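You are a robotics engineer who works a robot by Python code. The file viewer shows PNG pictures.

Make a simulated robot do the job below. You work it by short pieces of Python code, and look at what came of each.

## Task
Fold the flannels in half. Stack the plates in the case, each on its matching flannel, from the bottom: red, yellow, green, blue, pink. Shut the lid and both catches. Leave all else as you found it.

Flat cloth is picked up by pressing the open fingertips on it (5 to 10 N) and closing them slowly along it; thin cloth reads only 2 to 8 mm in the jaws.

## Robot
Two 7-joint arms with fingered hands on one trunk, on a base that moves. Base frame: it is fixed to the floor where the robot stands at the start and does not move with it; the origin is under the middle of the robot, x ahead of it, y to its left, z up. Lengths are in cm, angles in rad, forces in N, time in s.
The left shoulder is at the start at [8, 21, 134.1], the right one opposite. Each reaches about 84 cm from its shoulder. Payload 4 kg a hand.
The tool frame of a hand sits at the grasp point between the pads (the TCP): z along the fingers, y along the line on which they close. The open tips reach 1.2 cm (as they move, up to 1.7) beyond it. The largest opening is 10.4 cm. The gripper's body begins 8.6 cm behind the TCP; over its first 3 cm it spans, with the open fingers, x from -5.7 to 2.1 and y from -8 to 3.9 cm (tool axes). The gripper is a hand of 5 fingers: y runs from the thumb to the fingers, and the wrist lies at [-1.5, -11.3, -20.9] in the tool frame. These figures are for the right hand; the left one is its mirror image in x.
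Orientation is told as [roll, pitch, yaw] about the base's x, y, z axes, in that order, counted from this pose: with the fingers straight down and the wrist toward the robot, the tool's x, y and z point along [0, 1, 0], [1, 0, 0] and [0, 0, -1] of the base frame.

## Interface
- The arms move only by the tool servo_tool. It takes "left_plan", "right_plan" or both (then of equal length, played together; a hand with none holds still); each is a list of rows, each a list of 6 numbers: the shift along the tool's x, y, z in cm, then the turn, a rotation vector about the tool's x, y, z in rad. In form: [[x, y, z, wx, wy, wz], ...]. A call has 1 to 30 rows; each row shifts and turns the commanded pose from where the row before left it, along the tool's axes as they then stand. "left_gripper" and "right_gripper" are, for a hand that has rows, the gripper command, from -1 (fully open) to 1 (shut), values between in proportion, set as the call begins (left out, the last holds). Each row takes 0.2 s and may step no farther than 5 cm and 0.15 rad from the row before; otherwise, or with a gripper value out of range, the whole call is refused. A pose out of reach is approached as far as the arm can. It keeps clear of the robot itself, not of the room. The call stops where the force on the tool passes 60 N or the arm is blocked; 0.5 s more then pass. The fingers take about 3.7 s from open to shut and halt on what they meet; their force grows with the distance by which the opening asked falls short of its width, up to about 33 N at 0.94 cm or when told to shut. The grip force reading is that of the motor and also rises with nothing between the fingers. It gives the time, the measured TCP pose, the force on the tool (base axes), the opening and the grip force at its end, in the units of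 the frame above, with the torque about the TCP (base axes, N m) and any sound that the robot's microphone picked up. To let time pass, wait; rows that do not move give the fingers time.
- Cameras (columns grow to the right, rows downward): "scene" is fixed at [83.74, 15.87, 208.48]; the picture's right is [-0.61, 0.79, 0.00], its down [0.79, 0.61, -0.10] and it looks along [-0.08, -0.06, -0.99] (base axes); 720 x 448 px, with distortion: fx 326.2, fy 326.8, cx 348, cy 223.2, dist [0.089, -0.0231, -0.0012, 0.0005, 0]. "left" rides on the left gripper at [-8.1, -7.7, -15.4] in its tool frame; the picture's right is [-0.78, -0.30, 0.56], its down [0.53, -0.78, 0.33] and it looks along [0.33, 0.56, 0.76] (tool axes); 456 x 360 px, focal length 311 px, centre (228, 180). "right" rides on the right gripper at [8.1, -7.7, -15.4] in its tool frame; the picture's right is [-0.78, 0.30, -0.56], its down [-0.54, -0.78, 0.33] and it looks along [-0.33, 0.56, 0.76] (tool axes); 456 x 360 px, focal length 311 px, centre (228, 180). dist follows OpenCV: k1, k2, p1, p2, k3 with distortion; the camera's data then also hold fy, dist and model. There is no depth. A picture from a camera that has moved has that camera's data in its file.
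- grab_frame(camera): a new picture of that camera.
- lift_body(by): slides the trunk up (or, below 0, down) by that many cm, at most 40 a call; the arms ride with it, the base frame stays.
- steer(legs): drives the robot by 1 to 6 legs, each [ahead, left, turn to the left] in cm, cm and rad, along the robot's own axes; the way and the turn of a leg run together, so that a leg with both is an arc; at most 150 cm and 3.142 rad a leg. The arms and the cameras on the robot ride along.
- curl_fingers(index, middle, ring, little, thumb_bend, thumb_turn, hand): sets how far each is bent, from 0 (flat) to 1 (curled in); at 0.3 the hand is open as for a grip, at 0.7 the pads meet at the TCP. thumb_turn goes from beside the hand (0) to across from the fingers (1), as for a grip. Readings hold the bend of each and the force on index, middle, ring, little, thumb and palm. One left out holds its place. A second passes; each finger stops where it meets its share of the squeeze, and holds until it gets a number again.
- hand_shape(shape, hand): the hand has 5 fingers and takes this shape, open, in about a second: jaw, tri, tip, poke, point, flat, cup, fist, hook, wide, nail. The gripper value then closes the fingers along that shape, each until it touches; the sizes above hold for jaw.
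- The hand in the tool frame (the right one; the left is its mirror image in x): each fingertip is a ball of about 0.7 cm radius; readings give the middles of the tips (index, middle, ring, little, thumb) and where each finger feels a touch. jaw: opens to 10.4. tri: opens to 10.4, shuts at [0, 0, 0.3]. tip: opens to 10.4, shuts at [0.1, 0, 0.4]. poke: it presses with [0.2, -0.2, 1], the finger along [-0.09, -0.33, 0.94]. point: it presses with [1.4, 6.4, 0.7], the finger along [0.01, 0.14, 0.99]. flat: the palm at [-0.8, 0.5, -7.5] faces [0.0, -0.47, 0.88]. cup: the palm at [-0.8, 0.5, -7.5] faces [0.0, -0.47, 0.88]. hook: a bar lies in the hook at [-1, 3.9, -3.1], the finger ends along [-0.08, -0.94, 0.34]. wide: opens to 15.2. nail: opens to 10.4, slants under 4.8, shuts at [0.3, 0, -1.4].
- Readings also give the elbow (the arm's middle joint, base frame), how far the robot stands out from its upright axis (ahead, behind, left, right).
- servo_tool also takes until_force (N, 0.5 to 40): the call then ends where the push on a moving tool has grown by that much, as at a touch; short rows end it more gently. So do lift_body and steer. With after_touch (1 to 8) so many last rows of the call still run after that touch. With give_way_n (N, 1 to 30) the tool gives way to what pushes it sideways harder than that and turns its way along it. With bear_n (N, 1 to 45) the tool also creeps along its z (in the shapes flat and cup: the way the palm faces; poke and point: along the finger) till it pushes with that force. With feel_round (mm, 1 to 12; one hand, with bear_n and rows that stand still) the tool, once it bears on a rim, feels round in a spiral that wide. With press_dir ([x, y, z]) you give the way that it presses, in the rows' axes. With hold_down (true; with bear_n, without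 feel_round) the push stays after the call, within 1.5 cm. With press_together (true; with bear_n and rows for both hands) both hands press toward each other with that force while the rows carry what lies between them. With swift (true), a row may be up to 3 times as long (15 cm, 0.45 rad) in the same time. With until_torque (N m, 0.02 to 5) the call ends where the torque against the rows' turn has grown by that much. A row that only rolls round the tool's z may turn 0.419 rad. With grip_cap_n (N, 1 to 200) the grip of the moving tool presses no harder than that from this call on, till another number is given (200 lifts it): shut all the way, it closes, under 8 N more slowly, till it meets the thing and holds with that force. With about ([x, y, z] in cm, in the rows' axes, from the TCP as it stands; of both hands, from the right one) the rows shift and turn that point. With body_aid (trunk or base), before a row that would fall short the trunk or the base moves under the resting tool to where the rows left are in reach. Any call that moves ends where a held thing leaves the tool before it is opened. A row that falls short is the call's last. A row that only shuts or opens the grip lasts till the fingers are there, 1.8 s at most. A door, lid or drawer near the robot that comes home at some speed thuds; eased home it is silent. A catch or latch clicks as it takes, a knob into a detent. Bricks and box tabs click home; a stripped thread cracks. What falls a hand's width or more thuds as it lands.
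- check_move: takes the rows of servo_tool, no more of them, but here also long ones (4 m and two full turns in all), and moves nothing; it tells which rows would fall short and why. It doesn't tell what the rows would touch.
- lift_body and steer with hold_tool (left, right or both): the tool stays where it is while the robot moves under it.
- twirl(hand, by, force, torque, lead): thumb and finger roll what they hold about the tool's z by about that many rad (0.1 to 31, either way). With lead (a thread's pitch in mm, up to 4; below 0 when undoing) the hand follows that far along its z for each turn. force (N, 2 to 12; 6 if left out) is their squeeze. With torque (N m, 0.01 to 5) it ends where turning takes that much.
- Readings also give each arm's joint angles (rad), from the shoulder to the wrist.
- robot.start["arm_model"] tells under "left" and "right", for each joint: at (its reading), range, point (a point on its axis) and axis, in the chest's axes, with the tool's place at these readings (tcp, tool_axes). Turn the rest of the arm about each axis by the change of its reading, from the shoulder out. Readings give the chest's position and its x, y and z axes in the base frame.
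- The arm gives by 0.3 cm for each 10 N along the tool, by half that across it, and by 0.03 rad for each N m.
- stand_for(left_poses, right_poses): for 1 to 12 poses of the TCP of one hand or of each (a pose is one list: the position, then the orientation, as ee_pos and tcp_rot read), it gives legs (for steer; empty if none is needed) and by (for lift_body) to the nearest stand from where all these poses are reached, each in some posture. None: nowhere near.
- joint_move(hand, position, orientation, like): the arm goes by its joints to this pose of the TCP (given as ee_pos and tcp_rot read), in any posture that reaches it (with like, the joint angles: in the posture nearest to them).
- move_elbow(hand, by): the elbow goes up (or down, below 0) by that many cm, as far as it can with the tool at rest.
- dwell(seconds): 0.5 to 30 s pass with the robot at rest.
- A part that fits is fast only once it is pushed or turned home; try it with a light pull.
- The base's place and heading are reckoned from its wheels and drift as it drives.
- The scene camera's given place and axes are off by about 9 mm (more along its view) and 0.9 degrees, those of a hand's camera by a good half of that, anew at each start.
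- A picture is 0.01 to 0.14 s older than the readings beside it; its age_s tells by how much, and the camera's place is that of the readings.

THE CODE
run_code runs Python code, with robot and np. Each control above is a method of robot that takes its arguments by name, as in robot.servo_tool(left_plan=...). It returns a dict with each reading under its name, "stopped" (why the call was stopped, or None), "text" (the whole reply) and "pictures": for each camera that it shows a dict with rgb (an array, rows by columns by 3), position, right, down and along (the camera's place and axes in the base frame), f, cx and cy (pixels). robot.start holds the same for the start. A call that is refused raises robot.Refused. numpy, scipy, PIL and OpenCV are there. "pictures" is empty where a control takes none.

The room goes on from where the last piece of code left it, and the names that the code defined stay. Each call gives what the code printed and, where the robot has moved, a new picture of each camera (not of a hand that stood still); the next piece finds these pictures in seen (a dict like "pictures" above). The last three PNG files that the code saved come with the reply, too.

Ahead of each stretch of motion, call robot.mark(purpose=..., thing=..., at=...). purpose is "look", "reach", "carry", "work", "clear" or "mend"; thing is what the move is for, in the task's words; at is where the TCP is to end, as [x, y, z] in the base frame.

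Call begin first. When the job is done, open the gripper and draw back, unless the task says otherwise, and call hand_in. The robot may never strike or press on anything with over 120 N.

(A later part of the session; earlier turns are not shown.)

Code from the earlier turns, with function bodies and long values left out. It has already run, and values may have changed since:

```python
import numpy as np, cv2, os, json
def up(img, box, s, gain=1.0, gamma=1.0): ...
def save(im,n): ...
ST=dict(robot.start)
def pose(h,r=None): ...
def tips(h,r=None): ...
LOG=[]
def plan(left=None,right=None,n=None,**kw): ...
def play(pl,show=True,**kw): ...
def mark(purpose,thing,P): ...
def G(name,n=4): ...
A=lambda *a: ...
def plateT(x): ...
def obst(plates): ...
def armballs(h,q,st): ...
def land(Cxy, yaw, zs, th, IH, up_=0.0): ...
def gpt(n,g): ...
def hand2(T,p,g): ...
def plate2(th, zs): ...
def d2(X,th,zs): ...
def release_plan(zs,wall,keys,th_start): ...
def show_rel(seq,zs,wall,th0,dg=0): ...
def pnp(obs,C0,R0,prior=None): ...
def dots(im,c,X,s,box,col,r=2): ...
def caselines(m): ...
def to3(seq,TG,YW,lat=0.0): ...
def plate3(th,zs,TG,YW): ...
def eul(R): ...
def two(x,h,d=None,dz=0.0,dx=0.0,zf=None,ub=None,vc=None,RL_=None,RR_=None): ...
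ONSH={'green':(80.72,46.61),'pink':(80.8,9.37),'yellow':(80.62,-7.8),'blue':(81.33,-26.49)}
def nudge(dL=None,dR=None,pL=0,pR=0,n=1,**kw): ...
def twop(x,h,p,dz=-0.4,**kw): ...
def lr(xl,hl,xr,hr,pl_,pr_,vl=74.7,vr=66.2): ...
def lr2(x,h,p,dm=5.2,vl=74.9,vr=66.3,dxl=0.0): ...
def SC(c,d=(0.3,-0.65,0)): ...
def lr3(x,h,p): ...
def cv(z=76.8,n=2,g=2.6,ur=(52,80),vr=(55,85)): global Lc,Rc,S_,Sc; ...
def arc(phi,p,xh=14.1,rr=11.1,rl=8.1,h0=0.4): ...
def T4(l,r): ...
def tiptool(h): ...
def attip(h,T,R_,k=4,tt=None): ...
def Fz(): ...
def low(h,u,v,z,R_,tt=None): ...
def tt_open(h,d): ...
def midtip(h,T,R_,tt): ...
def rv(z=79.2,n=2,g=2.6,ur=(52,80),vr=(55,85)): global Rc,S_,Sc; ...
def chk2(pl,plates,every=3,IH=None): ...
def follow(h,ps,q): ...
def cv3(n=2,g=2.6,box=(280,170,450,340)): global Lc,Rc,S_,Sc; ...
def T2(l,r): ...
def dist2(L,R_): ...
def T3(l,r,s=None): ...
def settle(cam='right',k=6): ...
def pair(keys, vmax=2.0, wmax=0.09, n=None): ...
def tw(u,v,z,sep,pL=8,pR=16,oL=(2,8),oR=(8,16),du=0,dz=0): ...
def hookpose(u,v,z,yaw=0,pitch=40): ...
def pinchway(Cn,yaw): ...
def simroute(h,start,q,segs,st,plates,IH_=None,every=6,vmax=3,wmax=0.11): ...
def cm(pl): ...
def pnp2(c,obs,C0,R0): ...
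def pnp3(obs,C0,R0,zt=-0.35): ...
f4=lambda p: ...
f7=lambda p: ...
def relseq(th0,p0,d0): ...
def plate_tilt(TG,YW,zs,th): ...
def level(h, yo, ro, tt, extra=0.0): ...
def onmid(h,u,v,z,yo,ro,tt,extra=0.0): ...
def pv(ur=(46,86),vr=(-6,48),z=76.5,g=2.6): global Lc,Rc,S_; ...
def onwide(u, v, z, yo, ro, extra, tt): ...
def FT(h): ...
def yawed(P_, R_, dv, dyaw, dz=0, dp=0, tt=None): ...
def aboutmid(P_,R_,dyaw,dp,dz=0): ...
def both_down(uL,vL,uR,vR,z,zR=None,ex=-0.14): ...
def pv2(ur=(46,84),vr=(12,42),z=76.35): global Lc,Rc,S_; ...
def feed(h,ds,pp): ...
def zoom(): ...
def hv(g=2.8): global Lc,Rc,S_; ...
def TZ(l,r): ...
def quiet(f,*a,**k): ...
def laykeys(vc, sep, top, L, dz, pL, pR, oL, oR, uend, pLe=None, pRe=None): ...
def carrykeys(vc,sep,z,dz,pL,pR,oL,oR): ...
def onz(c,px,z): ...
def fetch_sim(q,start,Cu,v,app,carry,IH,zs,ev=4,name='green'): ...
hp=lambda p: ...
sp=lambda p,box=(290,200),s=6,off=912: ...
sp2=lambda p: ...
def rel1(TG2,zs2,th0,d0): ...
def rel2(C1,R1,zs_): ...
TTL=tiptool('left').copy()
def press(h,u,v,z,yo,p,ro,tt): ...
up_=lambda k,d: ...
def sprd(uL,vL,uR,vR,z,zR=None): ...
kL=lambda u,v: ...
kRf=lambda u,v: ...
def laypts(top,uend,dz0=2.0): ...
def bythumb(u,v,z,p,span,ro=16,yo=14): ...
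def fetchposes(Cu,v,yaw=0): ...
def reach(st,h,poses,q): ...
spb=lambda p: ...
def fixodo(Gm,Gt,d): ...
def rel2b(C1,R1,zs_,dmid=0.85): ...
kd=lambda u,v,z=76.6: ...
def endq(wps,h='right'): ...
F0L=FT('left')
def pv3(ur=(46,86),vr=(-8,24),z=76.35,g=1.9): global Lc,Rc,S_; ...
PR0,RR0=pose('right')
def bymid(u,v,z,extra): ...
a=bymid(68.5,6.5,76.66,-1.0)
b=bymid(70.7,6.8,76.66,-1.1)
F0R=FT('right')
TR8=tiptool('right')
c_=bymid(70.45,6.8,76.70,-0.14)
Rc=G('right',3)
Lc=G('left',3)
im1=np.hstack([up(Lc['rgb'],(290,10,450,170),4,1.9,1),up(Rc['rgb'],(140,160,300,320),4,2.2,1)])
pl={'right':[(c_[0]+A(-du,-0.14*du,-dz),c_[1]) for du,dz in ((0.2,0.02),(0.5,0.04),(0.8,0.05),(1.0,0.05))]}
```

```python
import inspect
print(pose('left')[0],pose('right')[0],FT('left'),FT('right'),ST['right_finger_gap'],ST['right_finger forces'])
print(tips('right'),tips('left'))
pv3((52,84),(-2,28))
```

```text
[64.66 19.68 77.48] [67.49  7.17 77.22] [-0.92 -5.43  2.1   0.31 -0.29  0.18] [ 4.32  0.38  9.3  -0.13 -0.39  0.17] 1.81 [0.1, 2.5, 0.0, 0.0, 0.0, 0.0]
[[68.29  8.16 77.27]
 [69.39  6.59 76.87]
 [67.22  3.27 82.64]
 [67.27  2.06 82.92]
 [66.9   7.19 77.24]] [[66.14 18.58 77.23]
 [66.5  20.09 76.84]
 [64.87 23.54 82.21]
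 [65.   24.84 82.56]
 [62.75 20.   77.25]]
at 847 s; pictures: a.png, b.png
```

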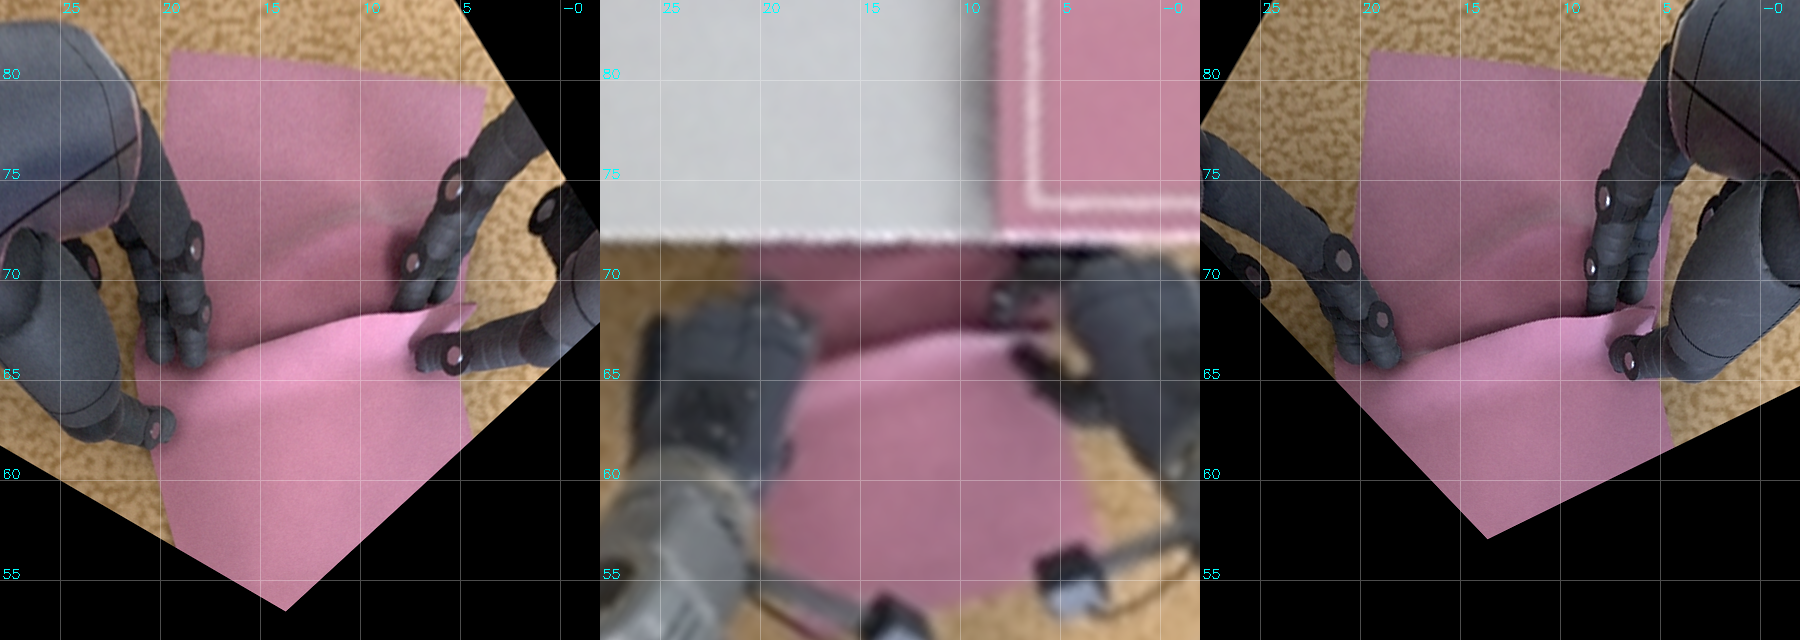

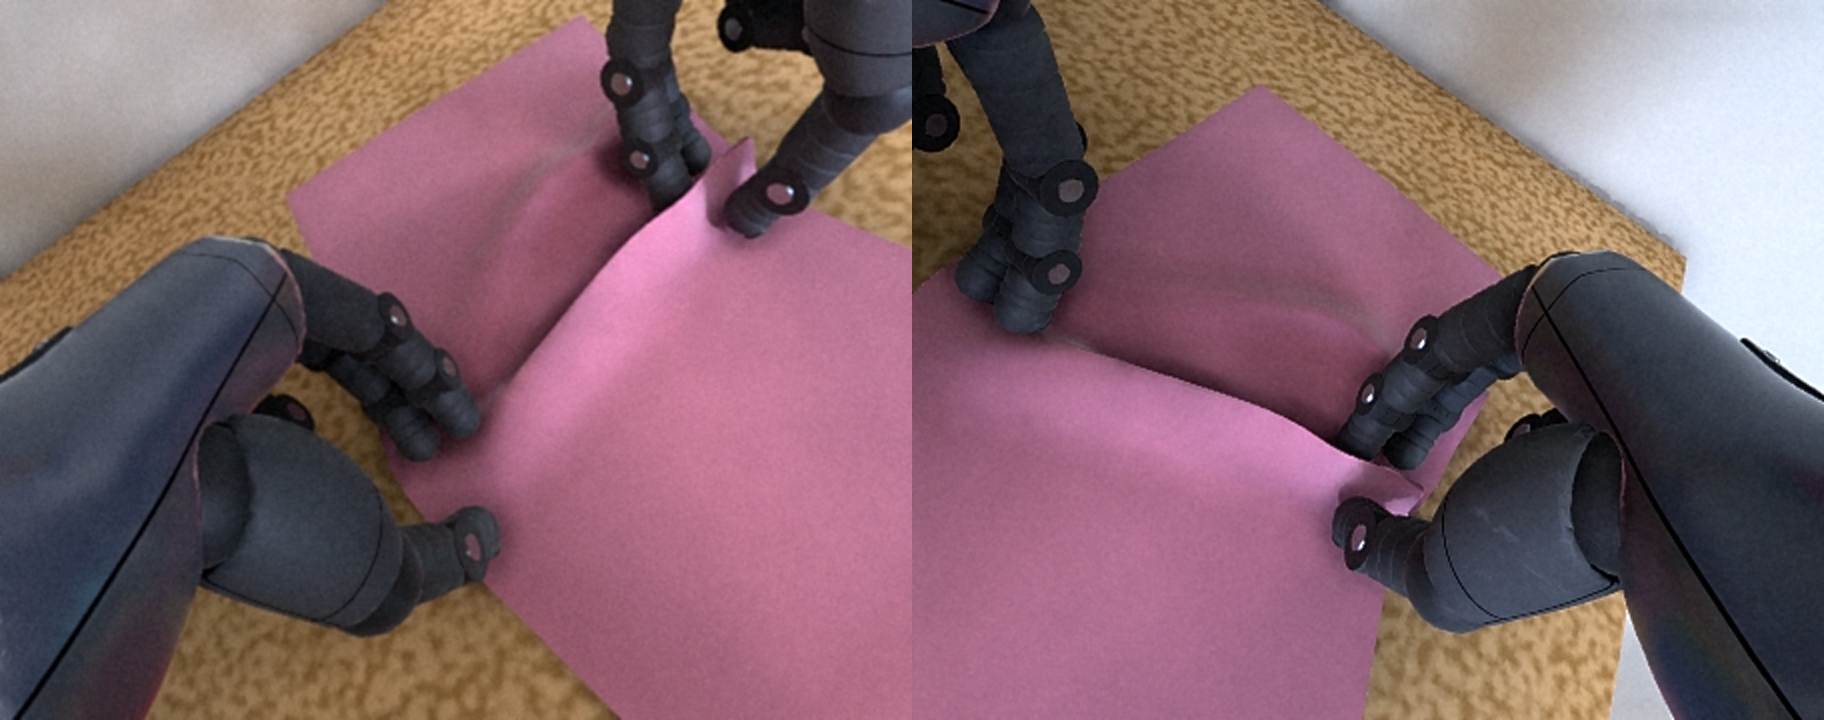

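```python
P_,R_=pose('right')
mark('reach','pink flannel',P_+A(0,0,0.15))
r=play({'right':[(P_+A(0,0,0.15),R_)]*7},right_gripper=1.0,grip_cap_n=14)
print(tips('right'))
pv3((52,84),(-2,28))
```

```text
t 849.0 stopped None stand [ 16.65  38.53   8.04 112.86]
  | right joints allow a turn about the tool's z of: [1.745, -2.793]
  | stops so far: 2, the hardest at 64 N
  right tcp [67.35  7.21 77.21] F [3.39 1.21 6.3 ] gap 0.8 ff [0.1, 0.2, 0.0, 0.0, 0.1, 0.0] el [33.11 13.16 83.9 ] q [ 0.92  0.33 -0.22  1.64  0.64 -1.52 -0.51]
[[67.97  8.2  77.13]
 [68.32  6.53 76.82]
 [67.56  3.22 82.86]
 [67.38  1.97 83.2 ]
 [66.95  7.17 77.25]]
at 849 s; pictures: scene, right, a.png, b.png
```

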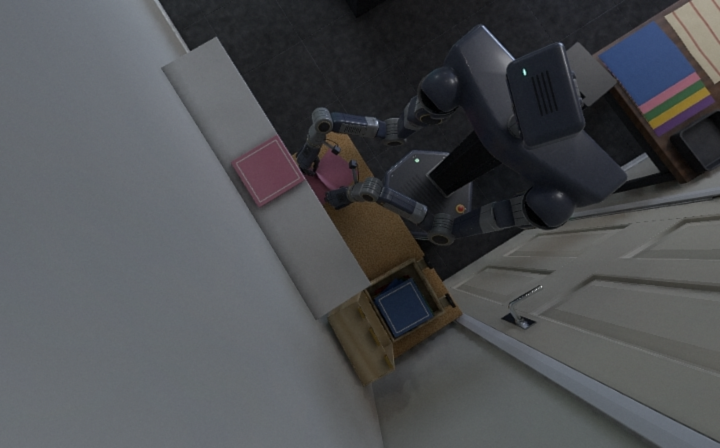

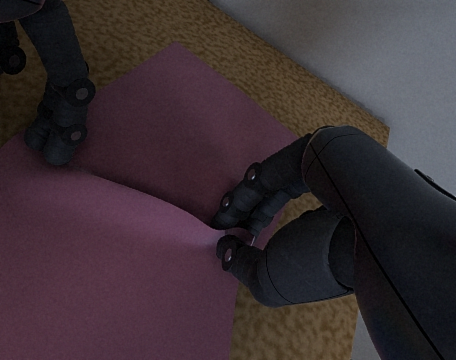

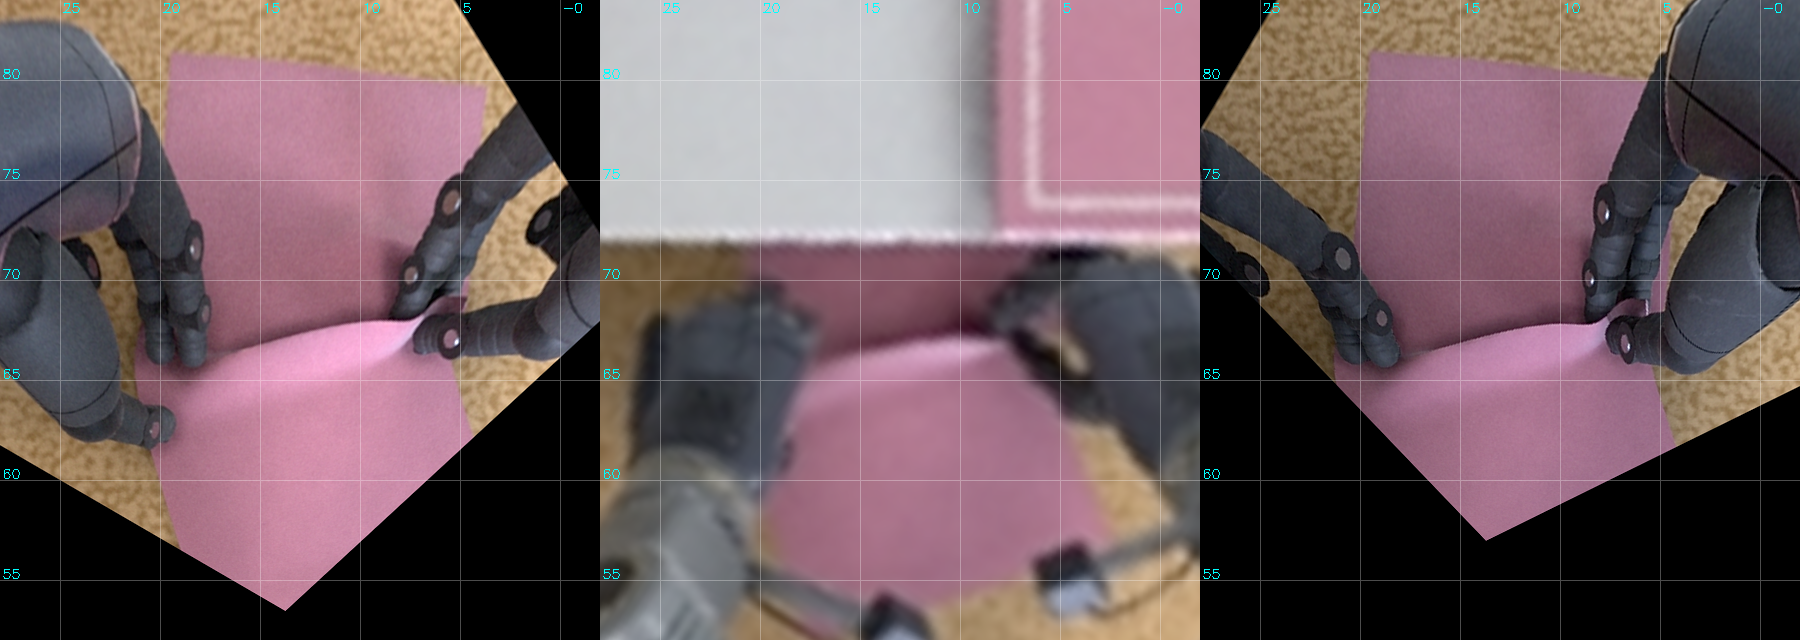

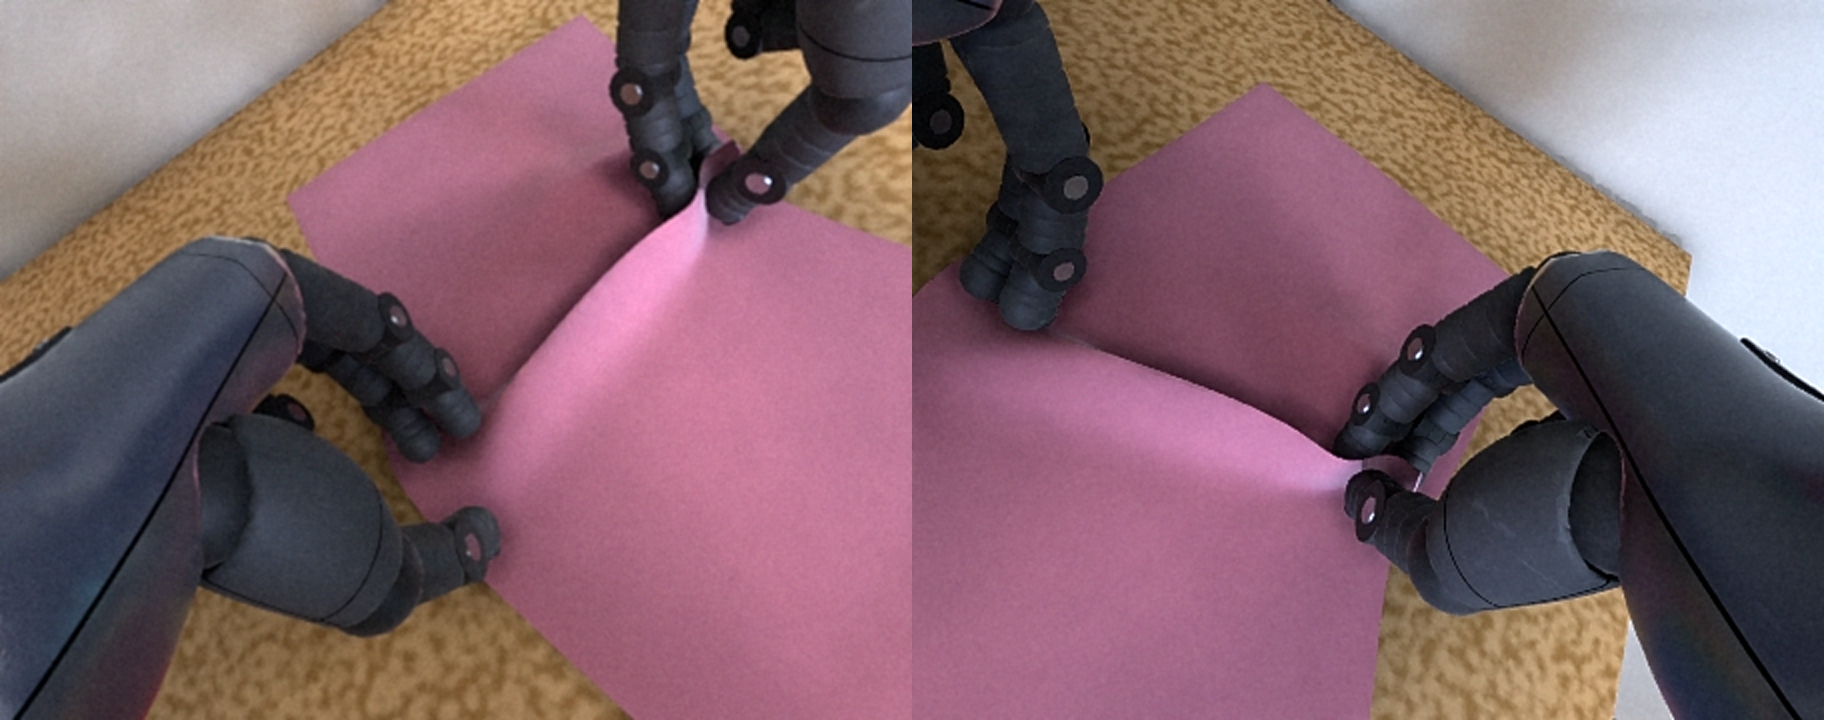

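```python
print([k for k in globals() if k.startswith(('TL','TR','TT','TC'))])
for k in ['TL5','TTL','TTR','TR8','TC_L','TC_R']: print(k,np.round(globals()[k][[0,1,4]],2).tolist())
print(np.round(tiptool('left')[[0,1,4]],2).tolist())
# earlier readings of the left hand's tips in free air by opening
rows=[]
for r_ in LOG:
    if 'left_fingertips' in r_ and 'left_finger_gap' in r_ and np.abs(r_.get('left_finger forces',[9])).max()<0.05:
        t_=np.array(r_['left_fingertips']); rows.append((round(float(np.linalg.norm((t_[0]+t_[1])/2-t_[4])),1),np.round(t_[[0,1,4]],2).tolist(),r_['time']))
seenk=set()
for d,t_,tm in rows[::-1]:
    if d not in seenk and 4<d<8 and tm>500: seenk.add(d); print(d,t_,tm)
```

```text
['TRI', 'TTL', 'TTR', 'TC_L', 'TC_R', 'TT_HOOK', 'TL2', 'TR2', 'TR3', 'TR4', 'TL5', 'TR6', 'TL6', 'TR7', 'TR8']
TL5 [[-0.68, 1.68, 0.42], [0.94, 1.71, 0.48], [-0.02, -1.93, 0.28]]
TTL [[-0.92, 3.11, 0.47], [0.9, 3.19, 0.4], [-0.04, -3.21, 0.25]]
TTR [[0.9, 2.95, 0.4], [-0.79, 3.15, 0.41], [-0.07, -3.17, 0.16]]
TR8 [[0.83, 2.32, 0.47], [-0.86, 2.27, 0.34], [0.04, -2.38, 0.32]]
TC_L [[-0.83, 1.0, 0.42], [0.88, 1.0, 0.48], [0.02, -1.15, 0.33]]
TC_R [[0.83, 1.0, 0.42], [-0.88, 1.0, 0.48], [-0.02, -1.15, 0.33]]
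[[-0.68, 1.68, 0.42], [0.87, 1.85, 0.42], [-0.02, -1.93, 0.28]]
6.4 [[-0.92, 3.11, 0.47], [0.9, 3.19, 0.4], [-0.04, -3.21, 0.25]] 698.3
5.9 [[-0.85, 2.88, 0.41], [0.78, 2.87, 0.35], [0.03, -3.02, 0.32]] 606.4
at 849 s; pictures: none, as the robot has not moved
```

```python
TL9=TTL.copy(); TL9[[0,1,4]]=[[-0.85,2.88,0.41],[0.78,2.87,0.35],[0.03,-3.02,0.32]]
PL,RL=pose('left'); PR,RR=pose('right')
kL=onmid('left',66.0,18.8,76.65,8,13,TL9,-0.03)
pl=plan(left=[(PL+A(0,0,1.6),RL),up_(kL,(0,0,2.8))],right=[(PR+A(0,0,0.6),RR),(PR+A(-0.3,0,1.6),RR)],vmax=0.7)
print(len(pl['left']),cm(pl)); chk2(pl,ONSH,3)
mark('reach','pink flannel',kL[0])
r=play({h:pl[h][:3] for h in pl},show=False)
r=play({h:pl[h][3:] for h in pl},left_gripper=0.15)
print(tips('left'),tips('right'))
pv3((48,84),(-2,28))
```

```text
8 ['every row is in reach', 'left fingertips at the last pose, as now bent (base frame): [[69.2, -6.9, 79.5], [70.0, -5.6, 79.2], [69.1, -1.7, 84.5], [69.6, -0.5, 84.9], [66.4, -4.5, 79.4]]', 'right fingertips at the last pose, as now bent (base frame): [[65.7, -15.9, 78.5], [65.5, -17.7, 78.2], [63.4, -20.4, 84.3], [63.0, -21.6, 84.5], [64.5, -16.6, 78.5]]']
 0  l [64.6 19.7 77.7] q[-0.6  0.8 -0.6  1.1  0.1 -1.1  0.9] -0.1 table#8 r [67.4  7.2 77.3] q[ 0.9  0.3 -0.2  1.6  0.6 -1.5 -0.5] -0.2 table#8 | apart 3.5
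 1  l [64.6 19.7 78.1] q[-0.6  0.8 -0.6  1.1  0.1 -1.2  0.9] 0.3 table#8 r [67.4  7.2 77.5] q[ 0.9  0.4 -0.2  1.6  0.6 -1.5 -0.5] 0.0 table#8 | apart 3.5
 2  l [64.6 19.7 78.7] q[-0.6  0.8 -0.6  1.1  0.2 -1.2  0.9] 0.9 table#8 r [67.4  7.2 77.8] q[ 0.9  0.4 -0.2  1.6  0.6 -1.5 -0.5] 0.3 table#8 | apart 3.6
 3  l [64.7 19.7 79.2] q[-0.6  0.8 -0.6  1.1  0.1 -1.2  0.9] 1.5 table#8 r [67.3  7.2 78. ] q[ 0.9  0.4 -0.2  1.6  0.6 -1.5 -0.5] 0.5 table#8 | apart 3.4
 4  l [65.1 19.5 79.6] q[-0.6  0.8 -0.6  1.1  0.1 -1.2  1. ] 1.9 table#8 r [67.3  7.2 78.3] q[ 0.9  0.4 -0.2  1.6  0.6 -1.5 -0.5] 0.8 table#8 | apart 2.8
 6  l [65.9 19.  79.9] q[-0.6  0.8 -0.6  1.1  0.1 -1.2  1. ] 2.2 table#8 r [67.1  7.2 78.7] q[ 0.9  0.4 -0.2  1.6  0.6 -1.5 -0.5] 1.2 table#8 | apart 1.6
 7  l [66.1 18.9 79.9] q[-0.6  0.8 -0.6  1.1  0.1 -1.2  1. ] 2.2 table#8 r [67.1  7.2 78.8] q[ 0.9  0.4 -0.2  1.6  0.6 -1.5 -0.5] 1.3 table#8 | apart 1.4
t 851.6 stopped None stand [ 16.65  38.53   8.04 112.86]
  | left joints allow a turn about the tool's z of: [1.92, -1.222]
  | right joints allow a turn about the tool's z of: [1.745, -2.793]
  | stops so far: 2, the hardest at 64 N
  left tcp [66.06 18.86 79.94] F [ 1.3  -1.55 -1.2 ] gap 4.29 ff [0.0, 0.0, 0.0, 0.0, 0.0, 0.0] el [41.15 52.24 91.4 ] q [-0.61  0.83 -0.64  1.1   0.05 -1.22  1.01]
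  right tcp [67.12  7.21 78.73] F [-0.15  1.01 -0.6 ] gap 0.42 ff [0.1, 0.1, 0.1, 0.0, 0.0, 0.0] el [33.44 12.85 84.  ] q [ 0.92  0.35 -0.22  1.68  0.64 -1.56 -0.48]
[[68.74 17.45 79.93]
 [69.02 19.17 79.43]
 [65.74 22.58 84.78]
 [65.75 23.87 85.17]
 [63.11 19.19 79.49]] [[67.71  8.28 78.55]
 [68.16  6.49 78.22]
 [67.2   3.24 84.56]
 [67.14  1.99 84.74]
 [66.7   7.19 78.68]]
at 852 s; pictures: scene, right, left, a.png, b.png
```

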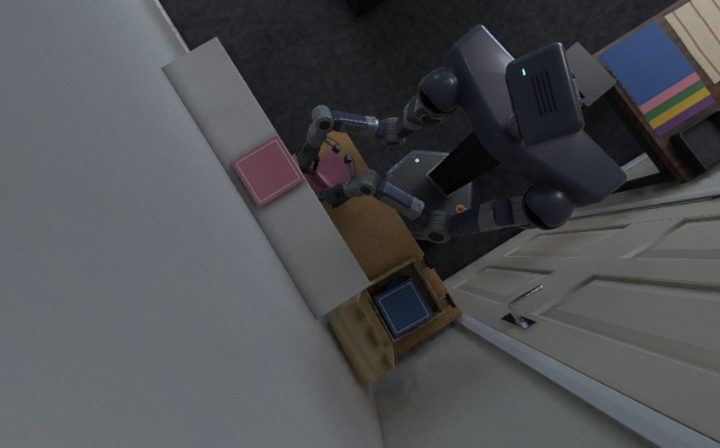

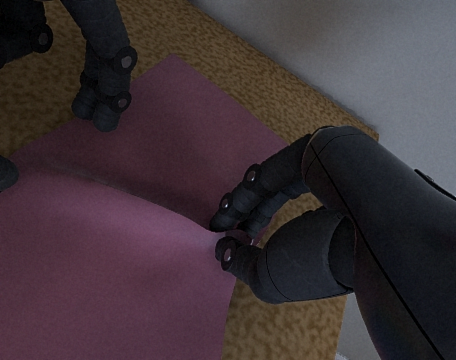

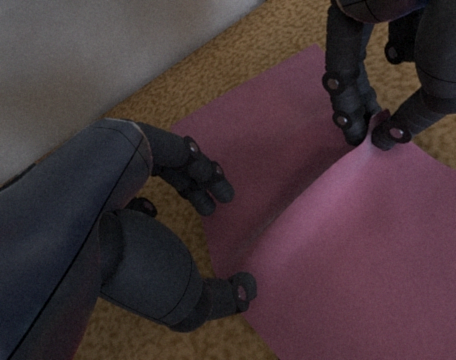

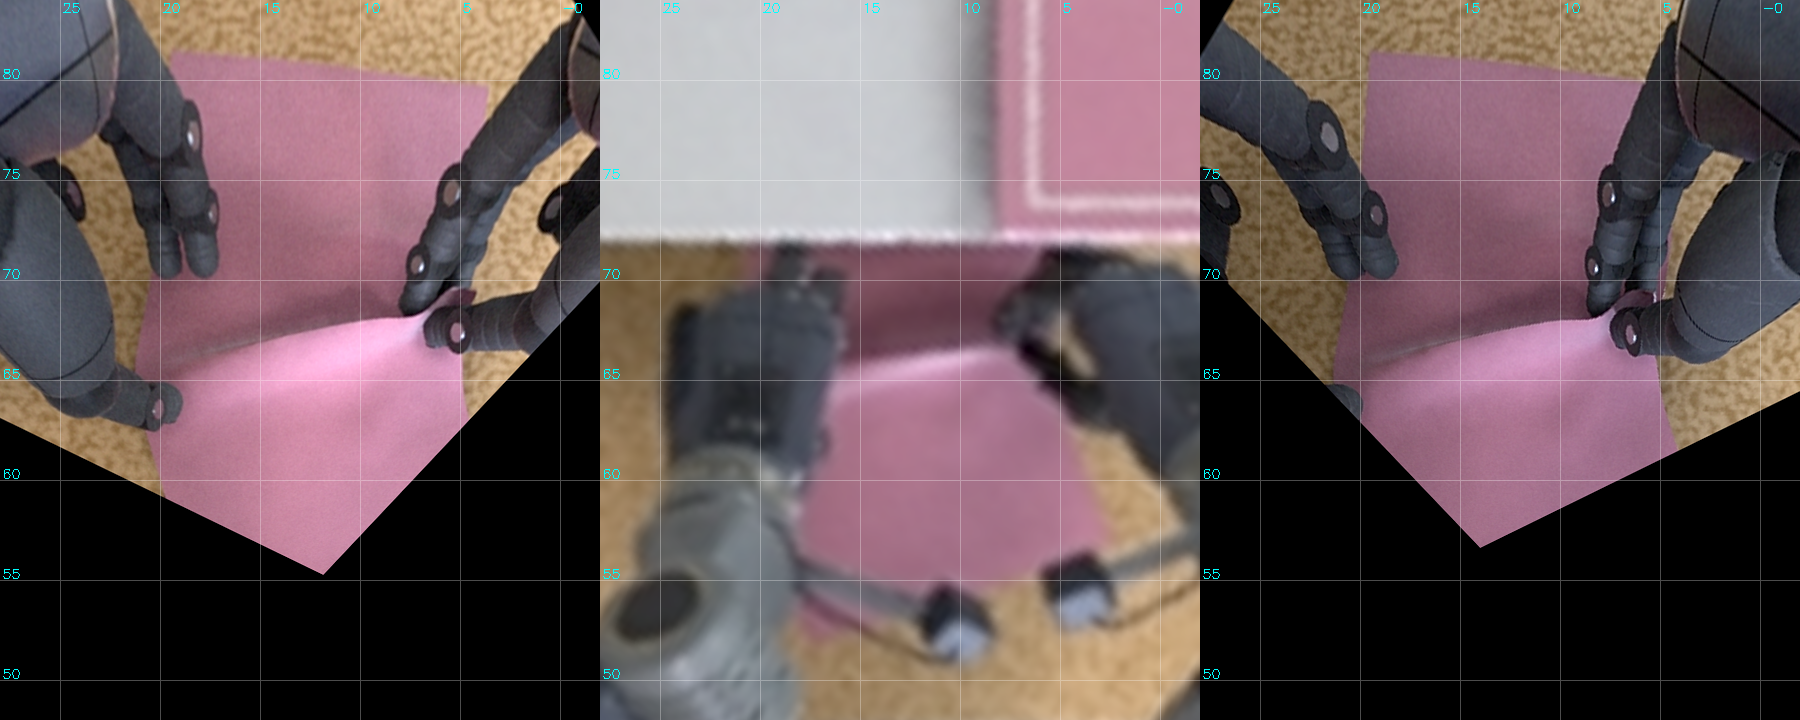

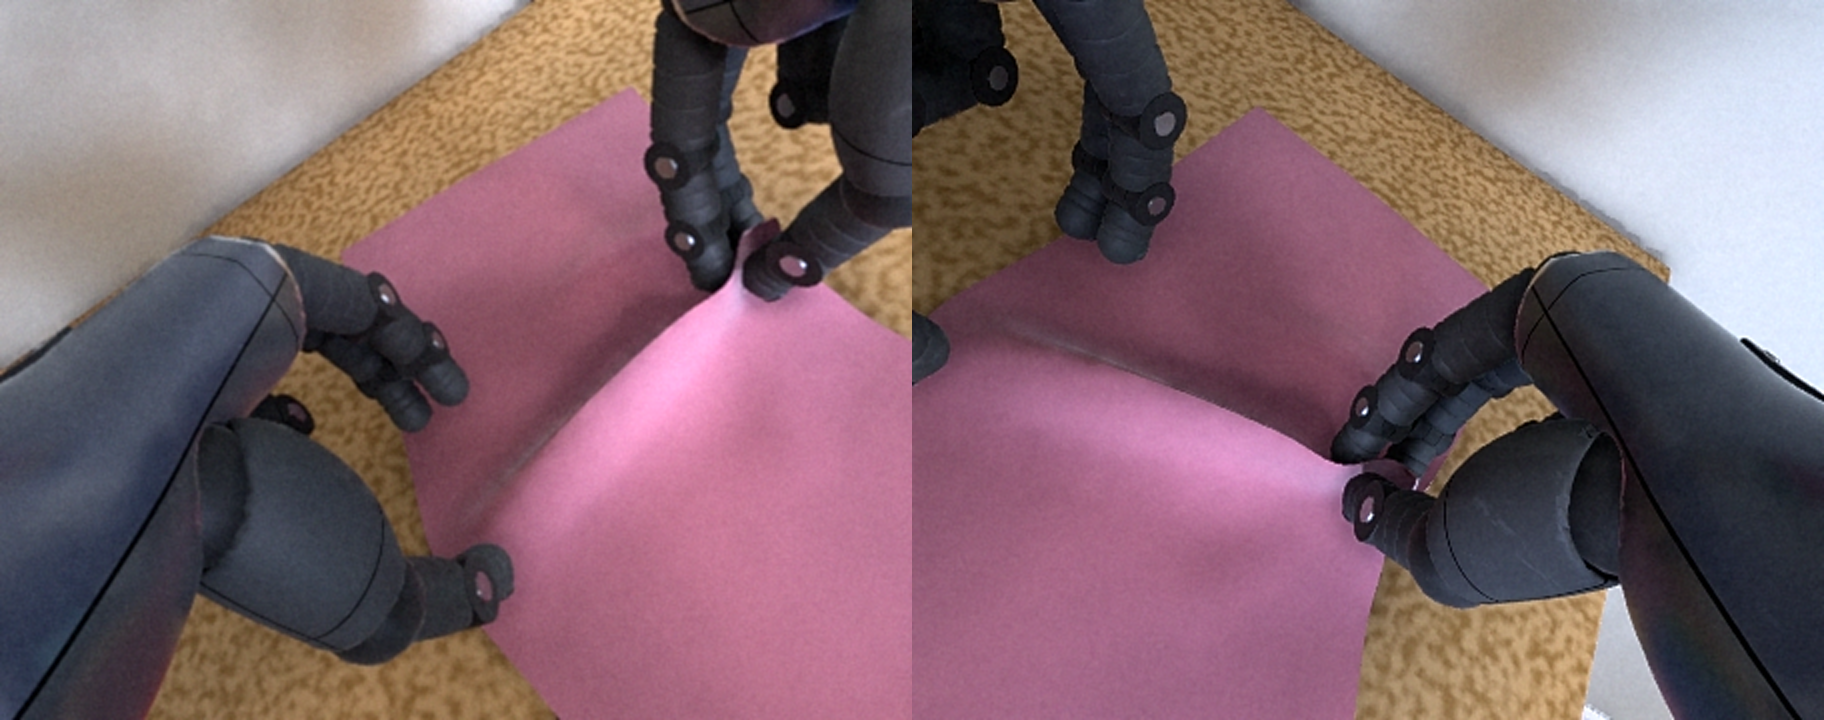

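```python
tt=tiptool('left'); print(np.round(tt[[0,1,4]],2).tolist())
F0L=FT('left').copy()
kL=onmid('left',66.1,18.7,76.7,6,13,tt,-0.03)
pl=plan(left=[up_(kL,(0,0,0.9)),kL],vmax=0.6)
print(len(pl['left']),cm(pl)[0]); chk2(pl,ONSH,9)
r=play(pl)
print(tips('left'),FT('left')-F0L)
pv3((48,84),(-2,28))
```

```text
[[-0.97, 2.85, 0.33], [0.83, 2.87, 0.42], [-0.0, -2.98, 0.37]]
7 every row is in reach
 0  l [66.1 18.9 79.8] q[-0.6  0.8 -0.6  1.1  0.1 -1.2  1. ] 2.2 table#8 | apart 1.3
 1  l [66.1 18.8 79.4] q[-0.6  0.8 -0.6  1.   0.  -1.2  1. ] 1.8 table#8 | apart 1.1
 2  l [66.1 18.8 78.8] q[-0.6  0.8 -0.6  1.   0.  -1.2  1. ] 1.2 table#8 | apart 1.0
 3  l [66.2 18.8 78.3] q[-0.6  0.8 -0.6  1.   0.  -1.2  1.1] 0.7 table#8 | apart 0.9
 4  l [66.2 18.8 77.8] q[-0.6  0.8 -0.6  1.   0.  -1.1  1.1] 0.2 table#8 | apart 1.0
 5  l [66.2 18.8 77.4] q[-0.6  0.8 -0.6  1.   0.  -1.1  1.1] -0.2 table#8 | apart 1.0
 6  l [66.2 18.8 77.2] q[-0.6  0.8 -0.6  1.   0.  -1.1  1.1] -0.4 table#8 | apart 1.1
t 853.2 stopped None stand [ 16.65  38.53   8.04 112.86]
  | left joints allow a turn about the tool's z of: [1.92, -1.047]
  | stops so far: 2, the hardest at 64 N
  left tcp [66.25 18.78 77.4 ] F [ 0.43 -2.39  4.3 ] gap 4.31 ff [0.0, 0.0, 0.0, 0.1, 0.1, 0.1] el [40.52 52.21 90.7 ] q [-0.62  0.8  -0.65  1.05 -0.   -1.15  1.07]
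[[68.98 17.47 77.42]
 [69.2  19.18 76.92]
 [65.75 22.51 82.21]
 [65.72 23.81 82.59]
 [63.29 19.   76.92]] [-0.87 -0.84  5.5   0.41 -0.05  0.28]
at 853 s; pictures: scene, left, a.png, b.png
```

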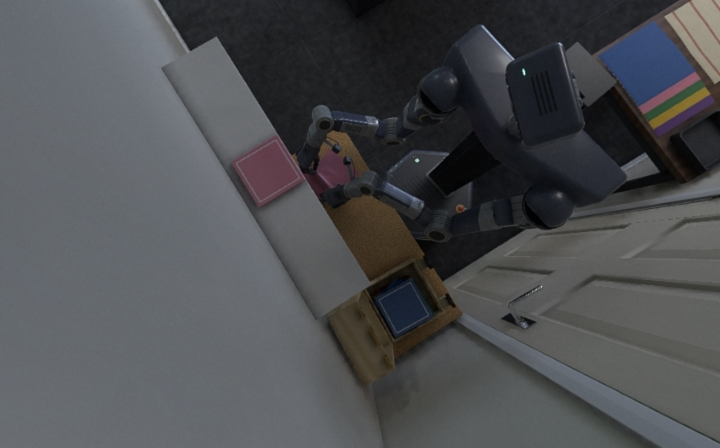

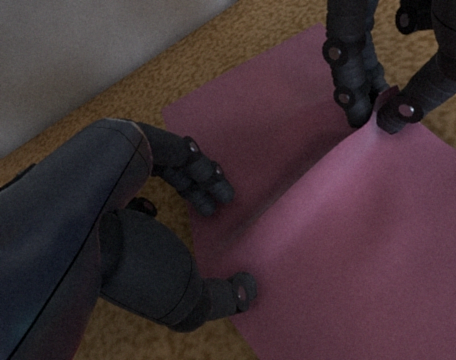

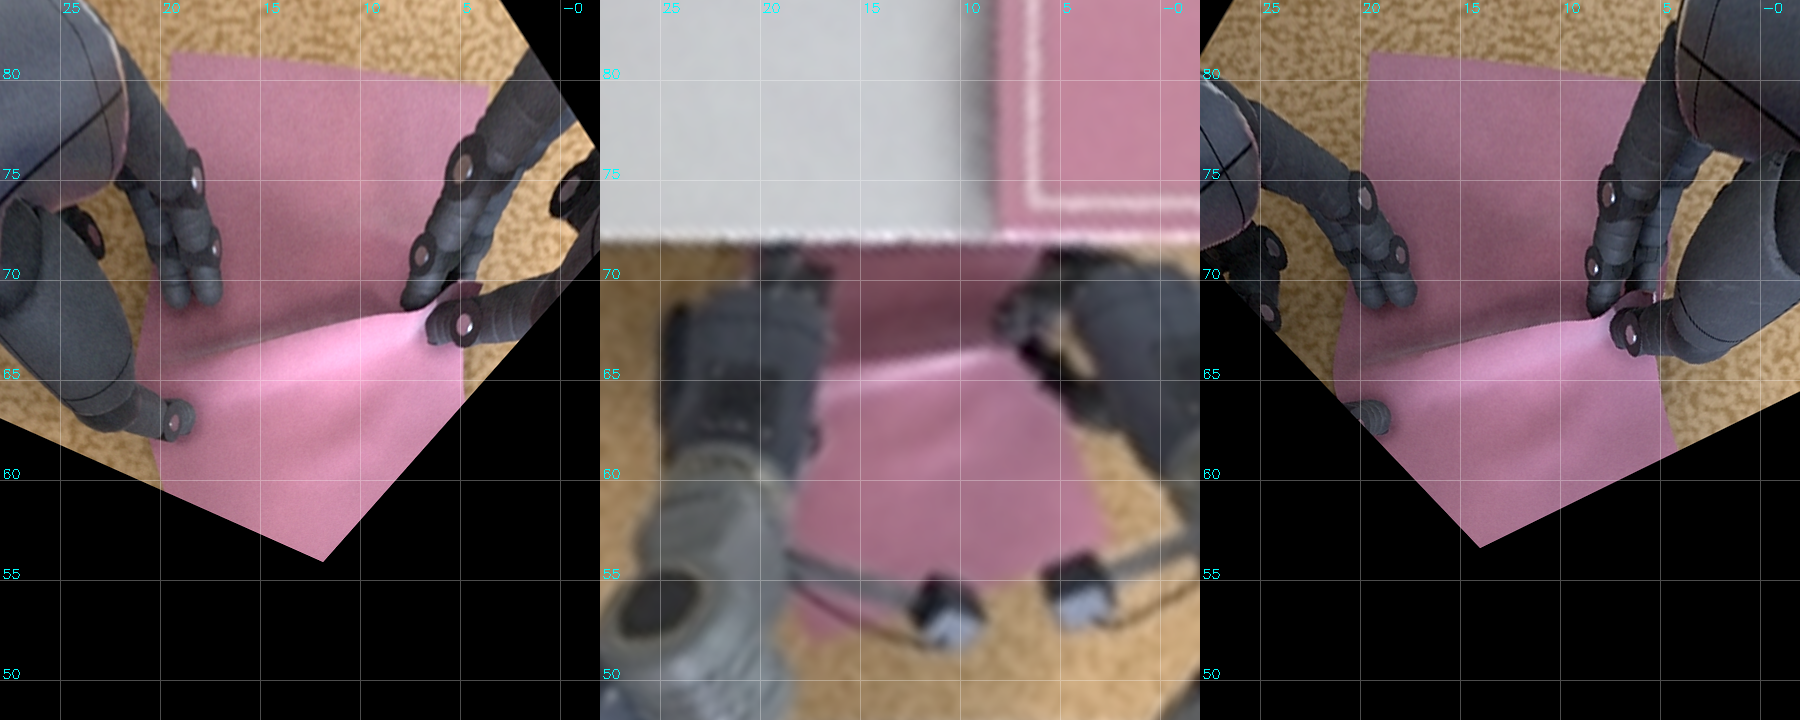

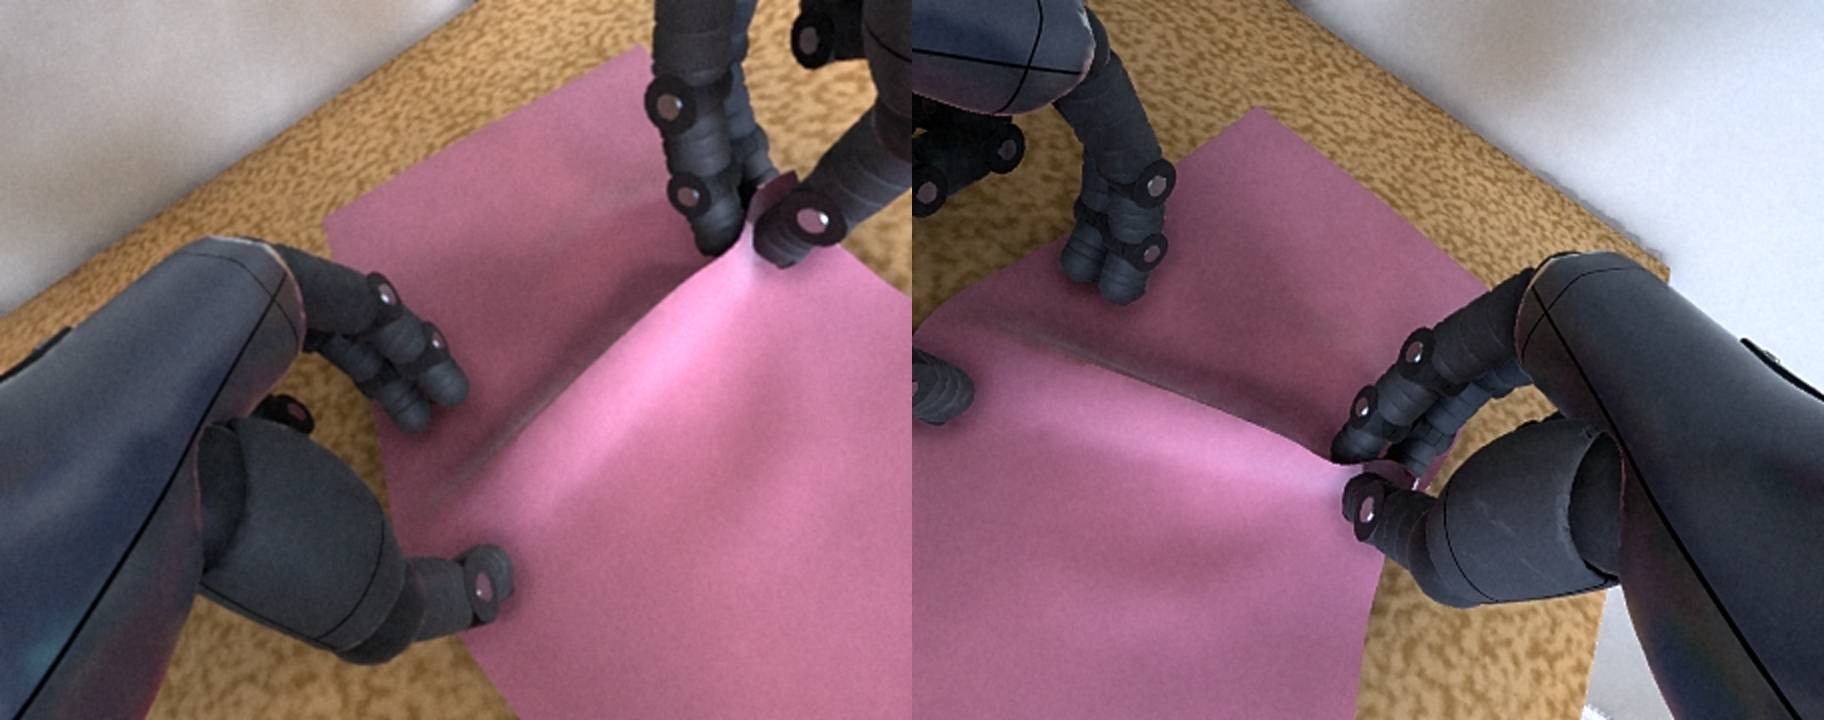

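```python
r=nudge(dL=(0,0,-0.07),pL=-1,n=1,show=False)
print(tips('left')[[0,1,4]],FT('left')-F0L)
r=nudge(dL=(0,0,0),n=6,left_gripper=0.58,grip_cap_n=14)
print(tips('left')[[0,1,4]],FT('left')-F0L)
pv3((48,84),(-2,28))
```

```text
[[68.98 17.45 77.3 ]
 [69.23 19.19 76.84]
 [63.29 19.   76.9 ]] [-1.3  -1.1   5.6   0.36 -0.26  0.26]
t 855.8 stopped None stand [ 16.64  38.54   8.04 112.86]
  | left joints allow a turn about the tool's z of: [1.745, -1.047]
  | stops so far: 2, the hardest at 64 N
  left tcp [66.21 18.78 77.26] F [ 2.74 -3.8   3.6 ] gap 1.6 ff [0.0, 0.0, 0.0, 0.0, 0.0, 0.1] el [40.59 52.03 90.9 ] q [-0.62  0.81 -0.64  1.04  0.02 -1.16  1.06]
[[67.42 17.61 77.11]
 [67.68 19.47 76.84]
 [64.96 18.88 77.04]] [ 1.44 -2.25  4.8   0.5  -0.1   0.05]
at 856 s; pictures: scene, left, a.png, b.png
```

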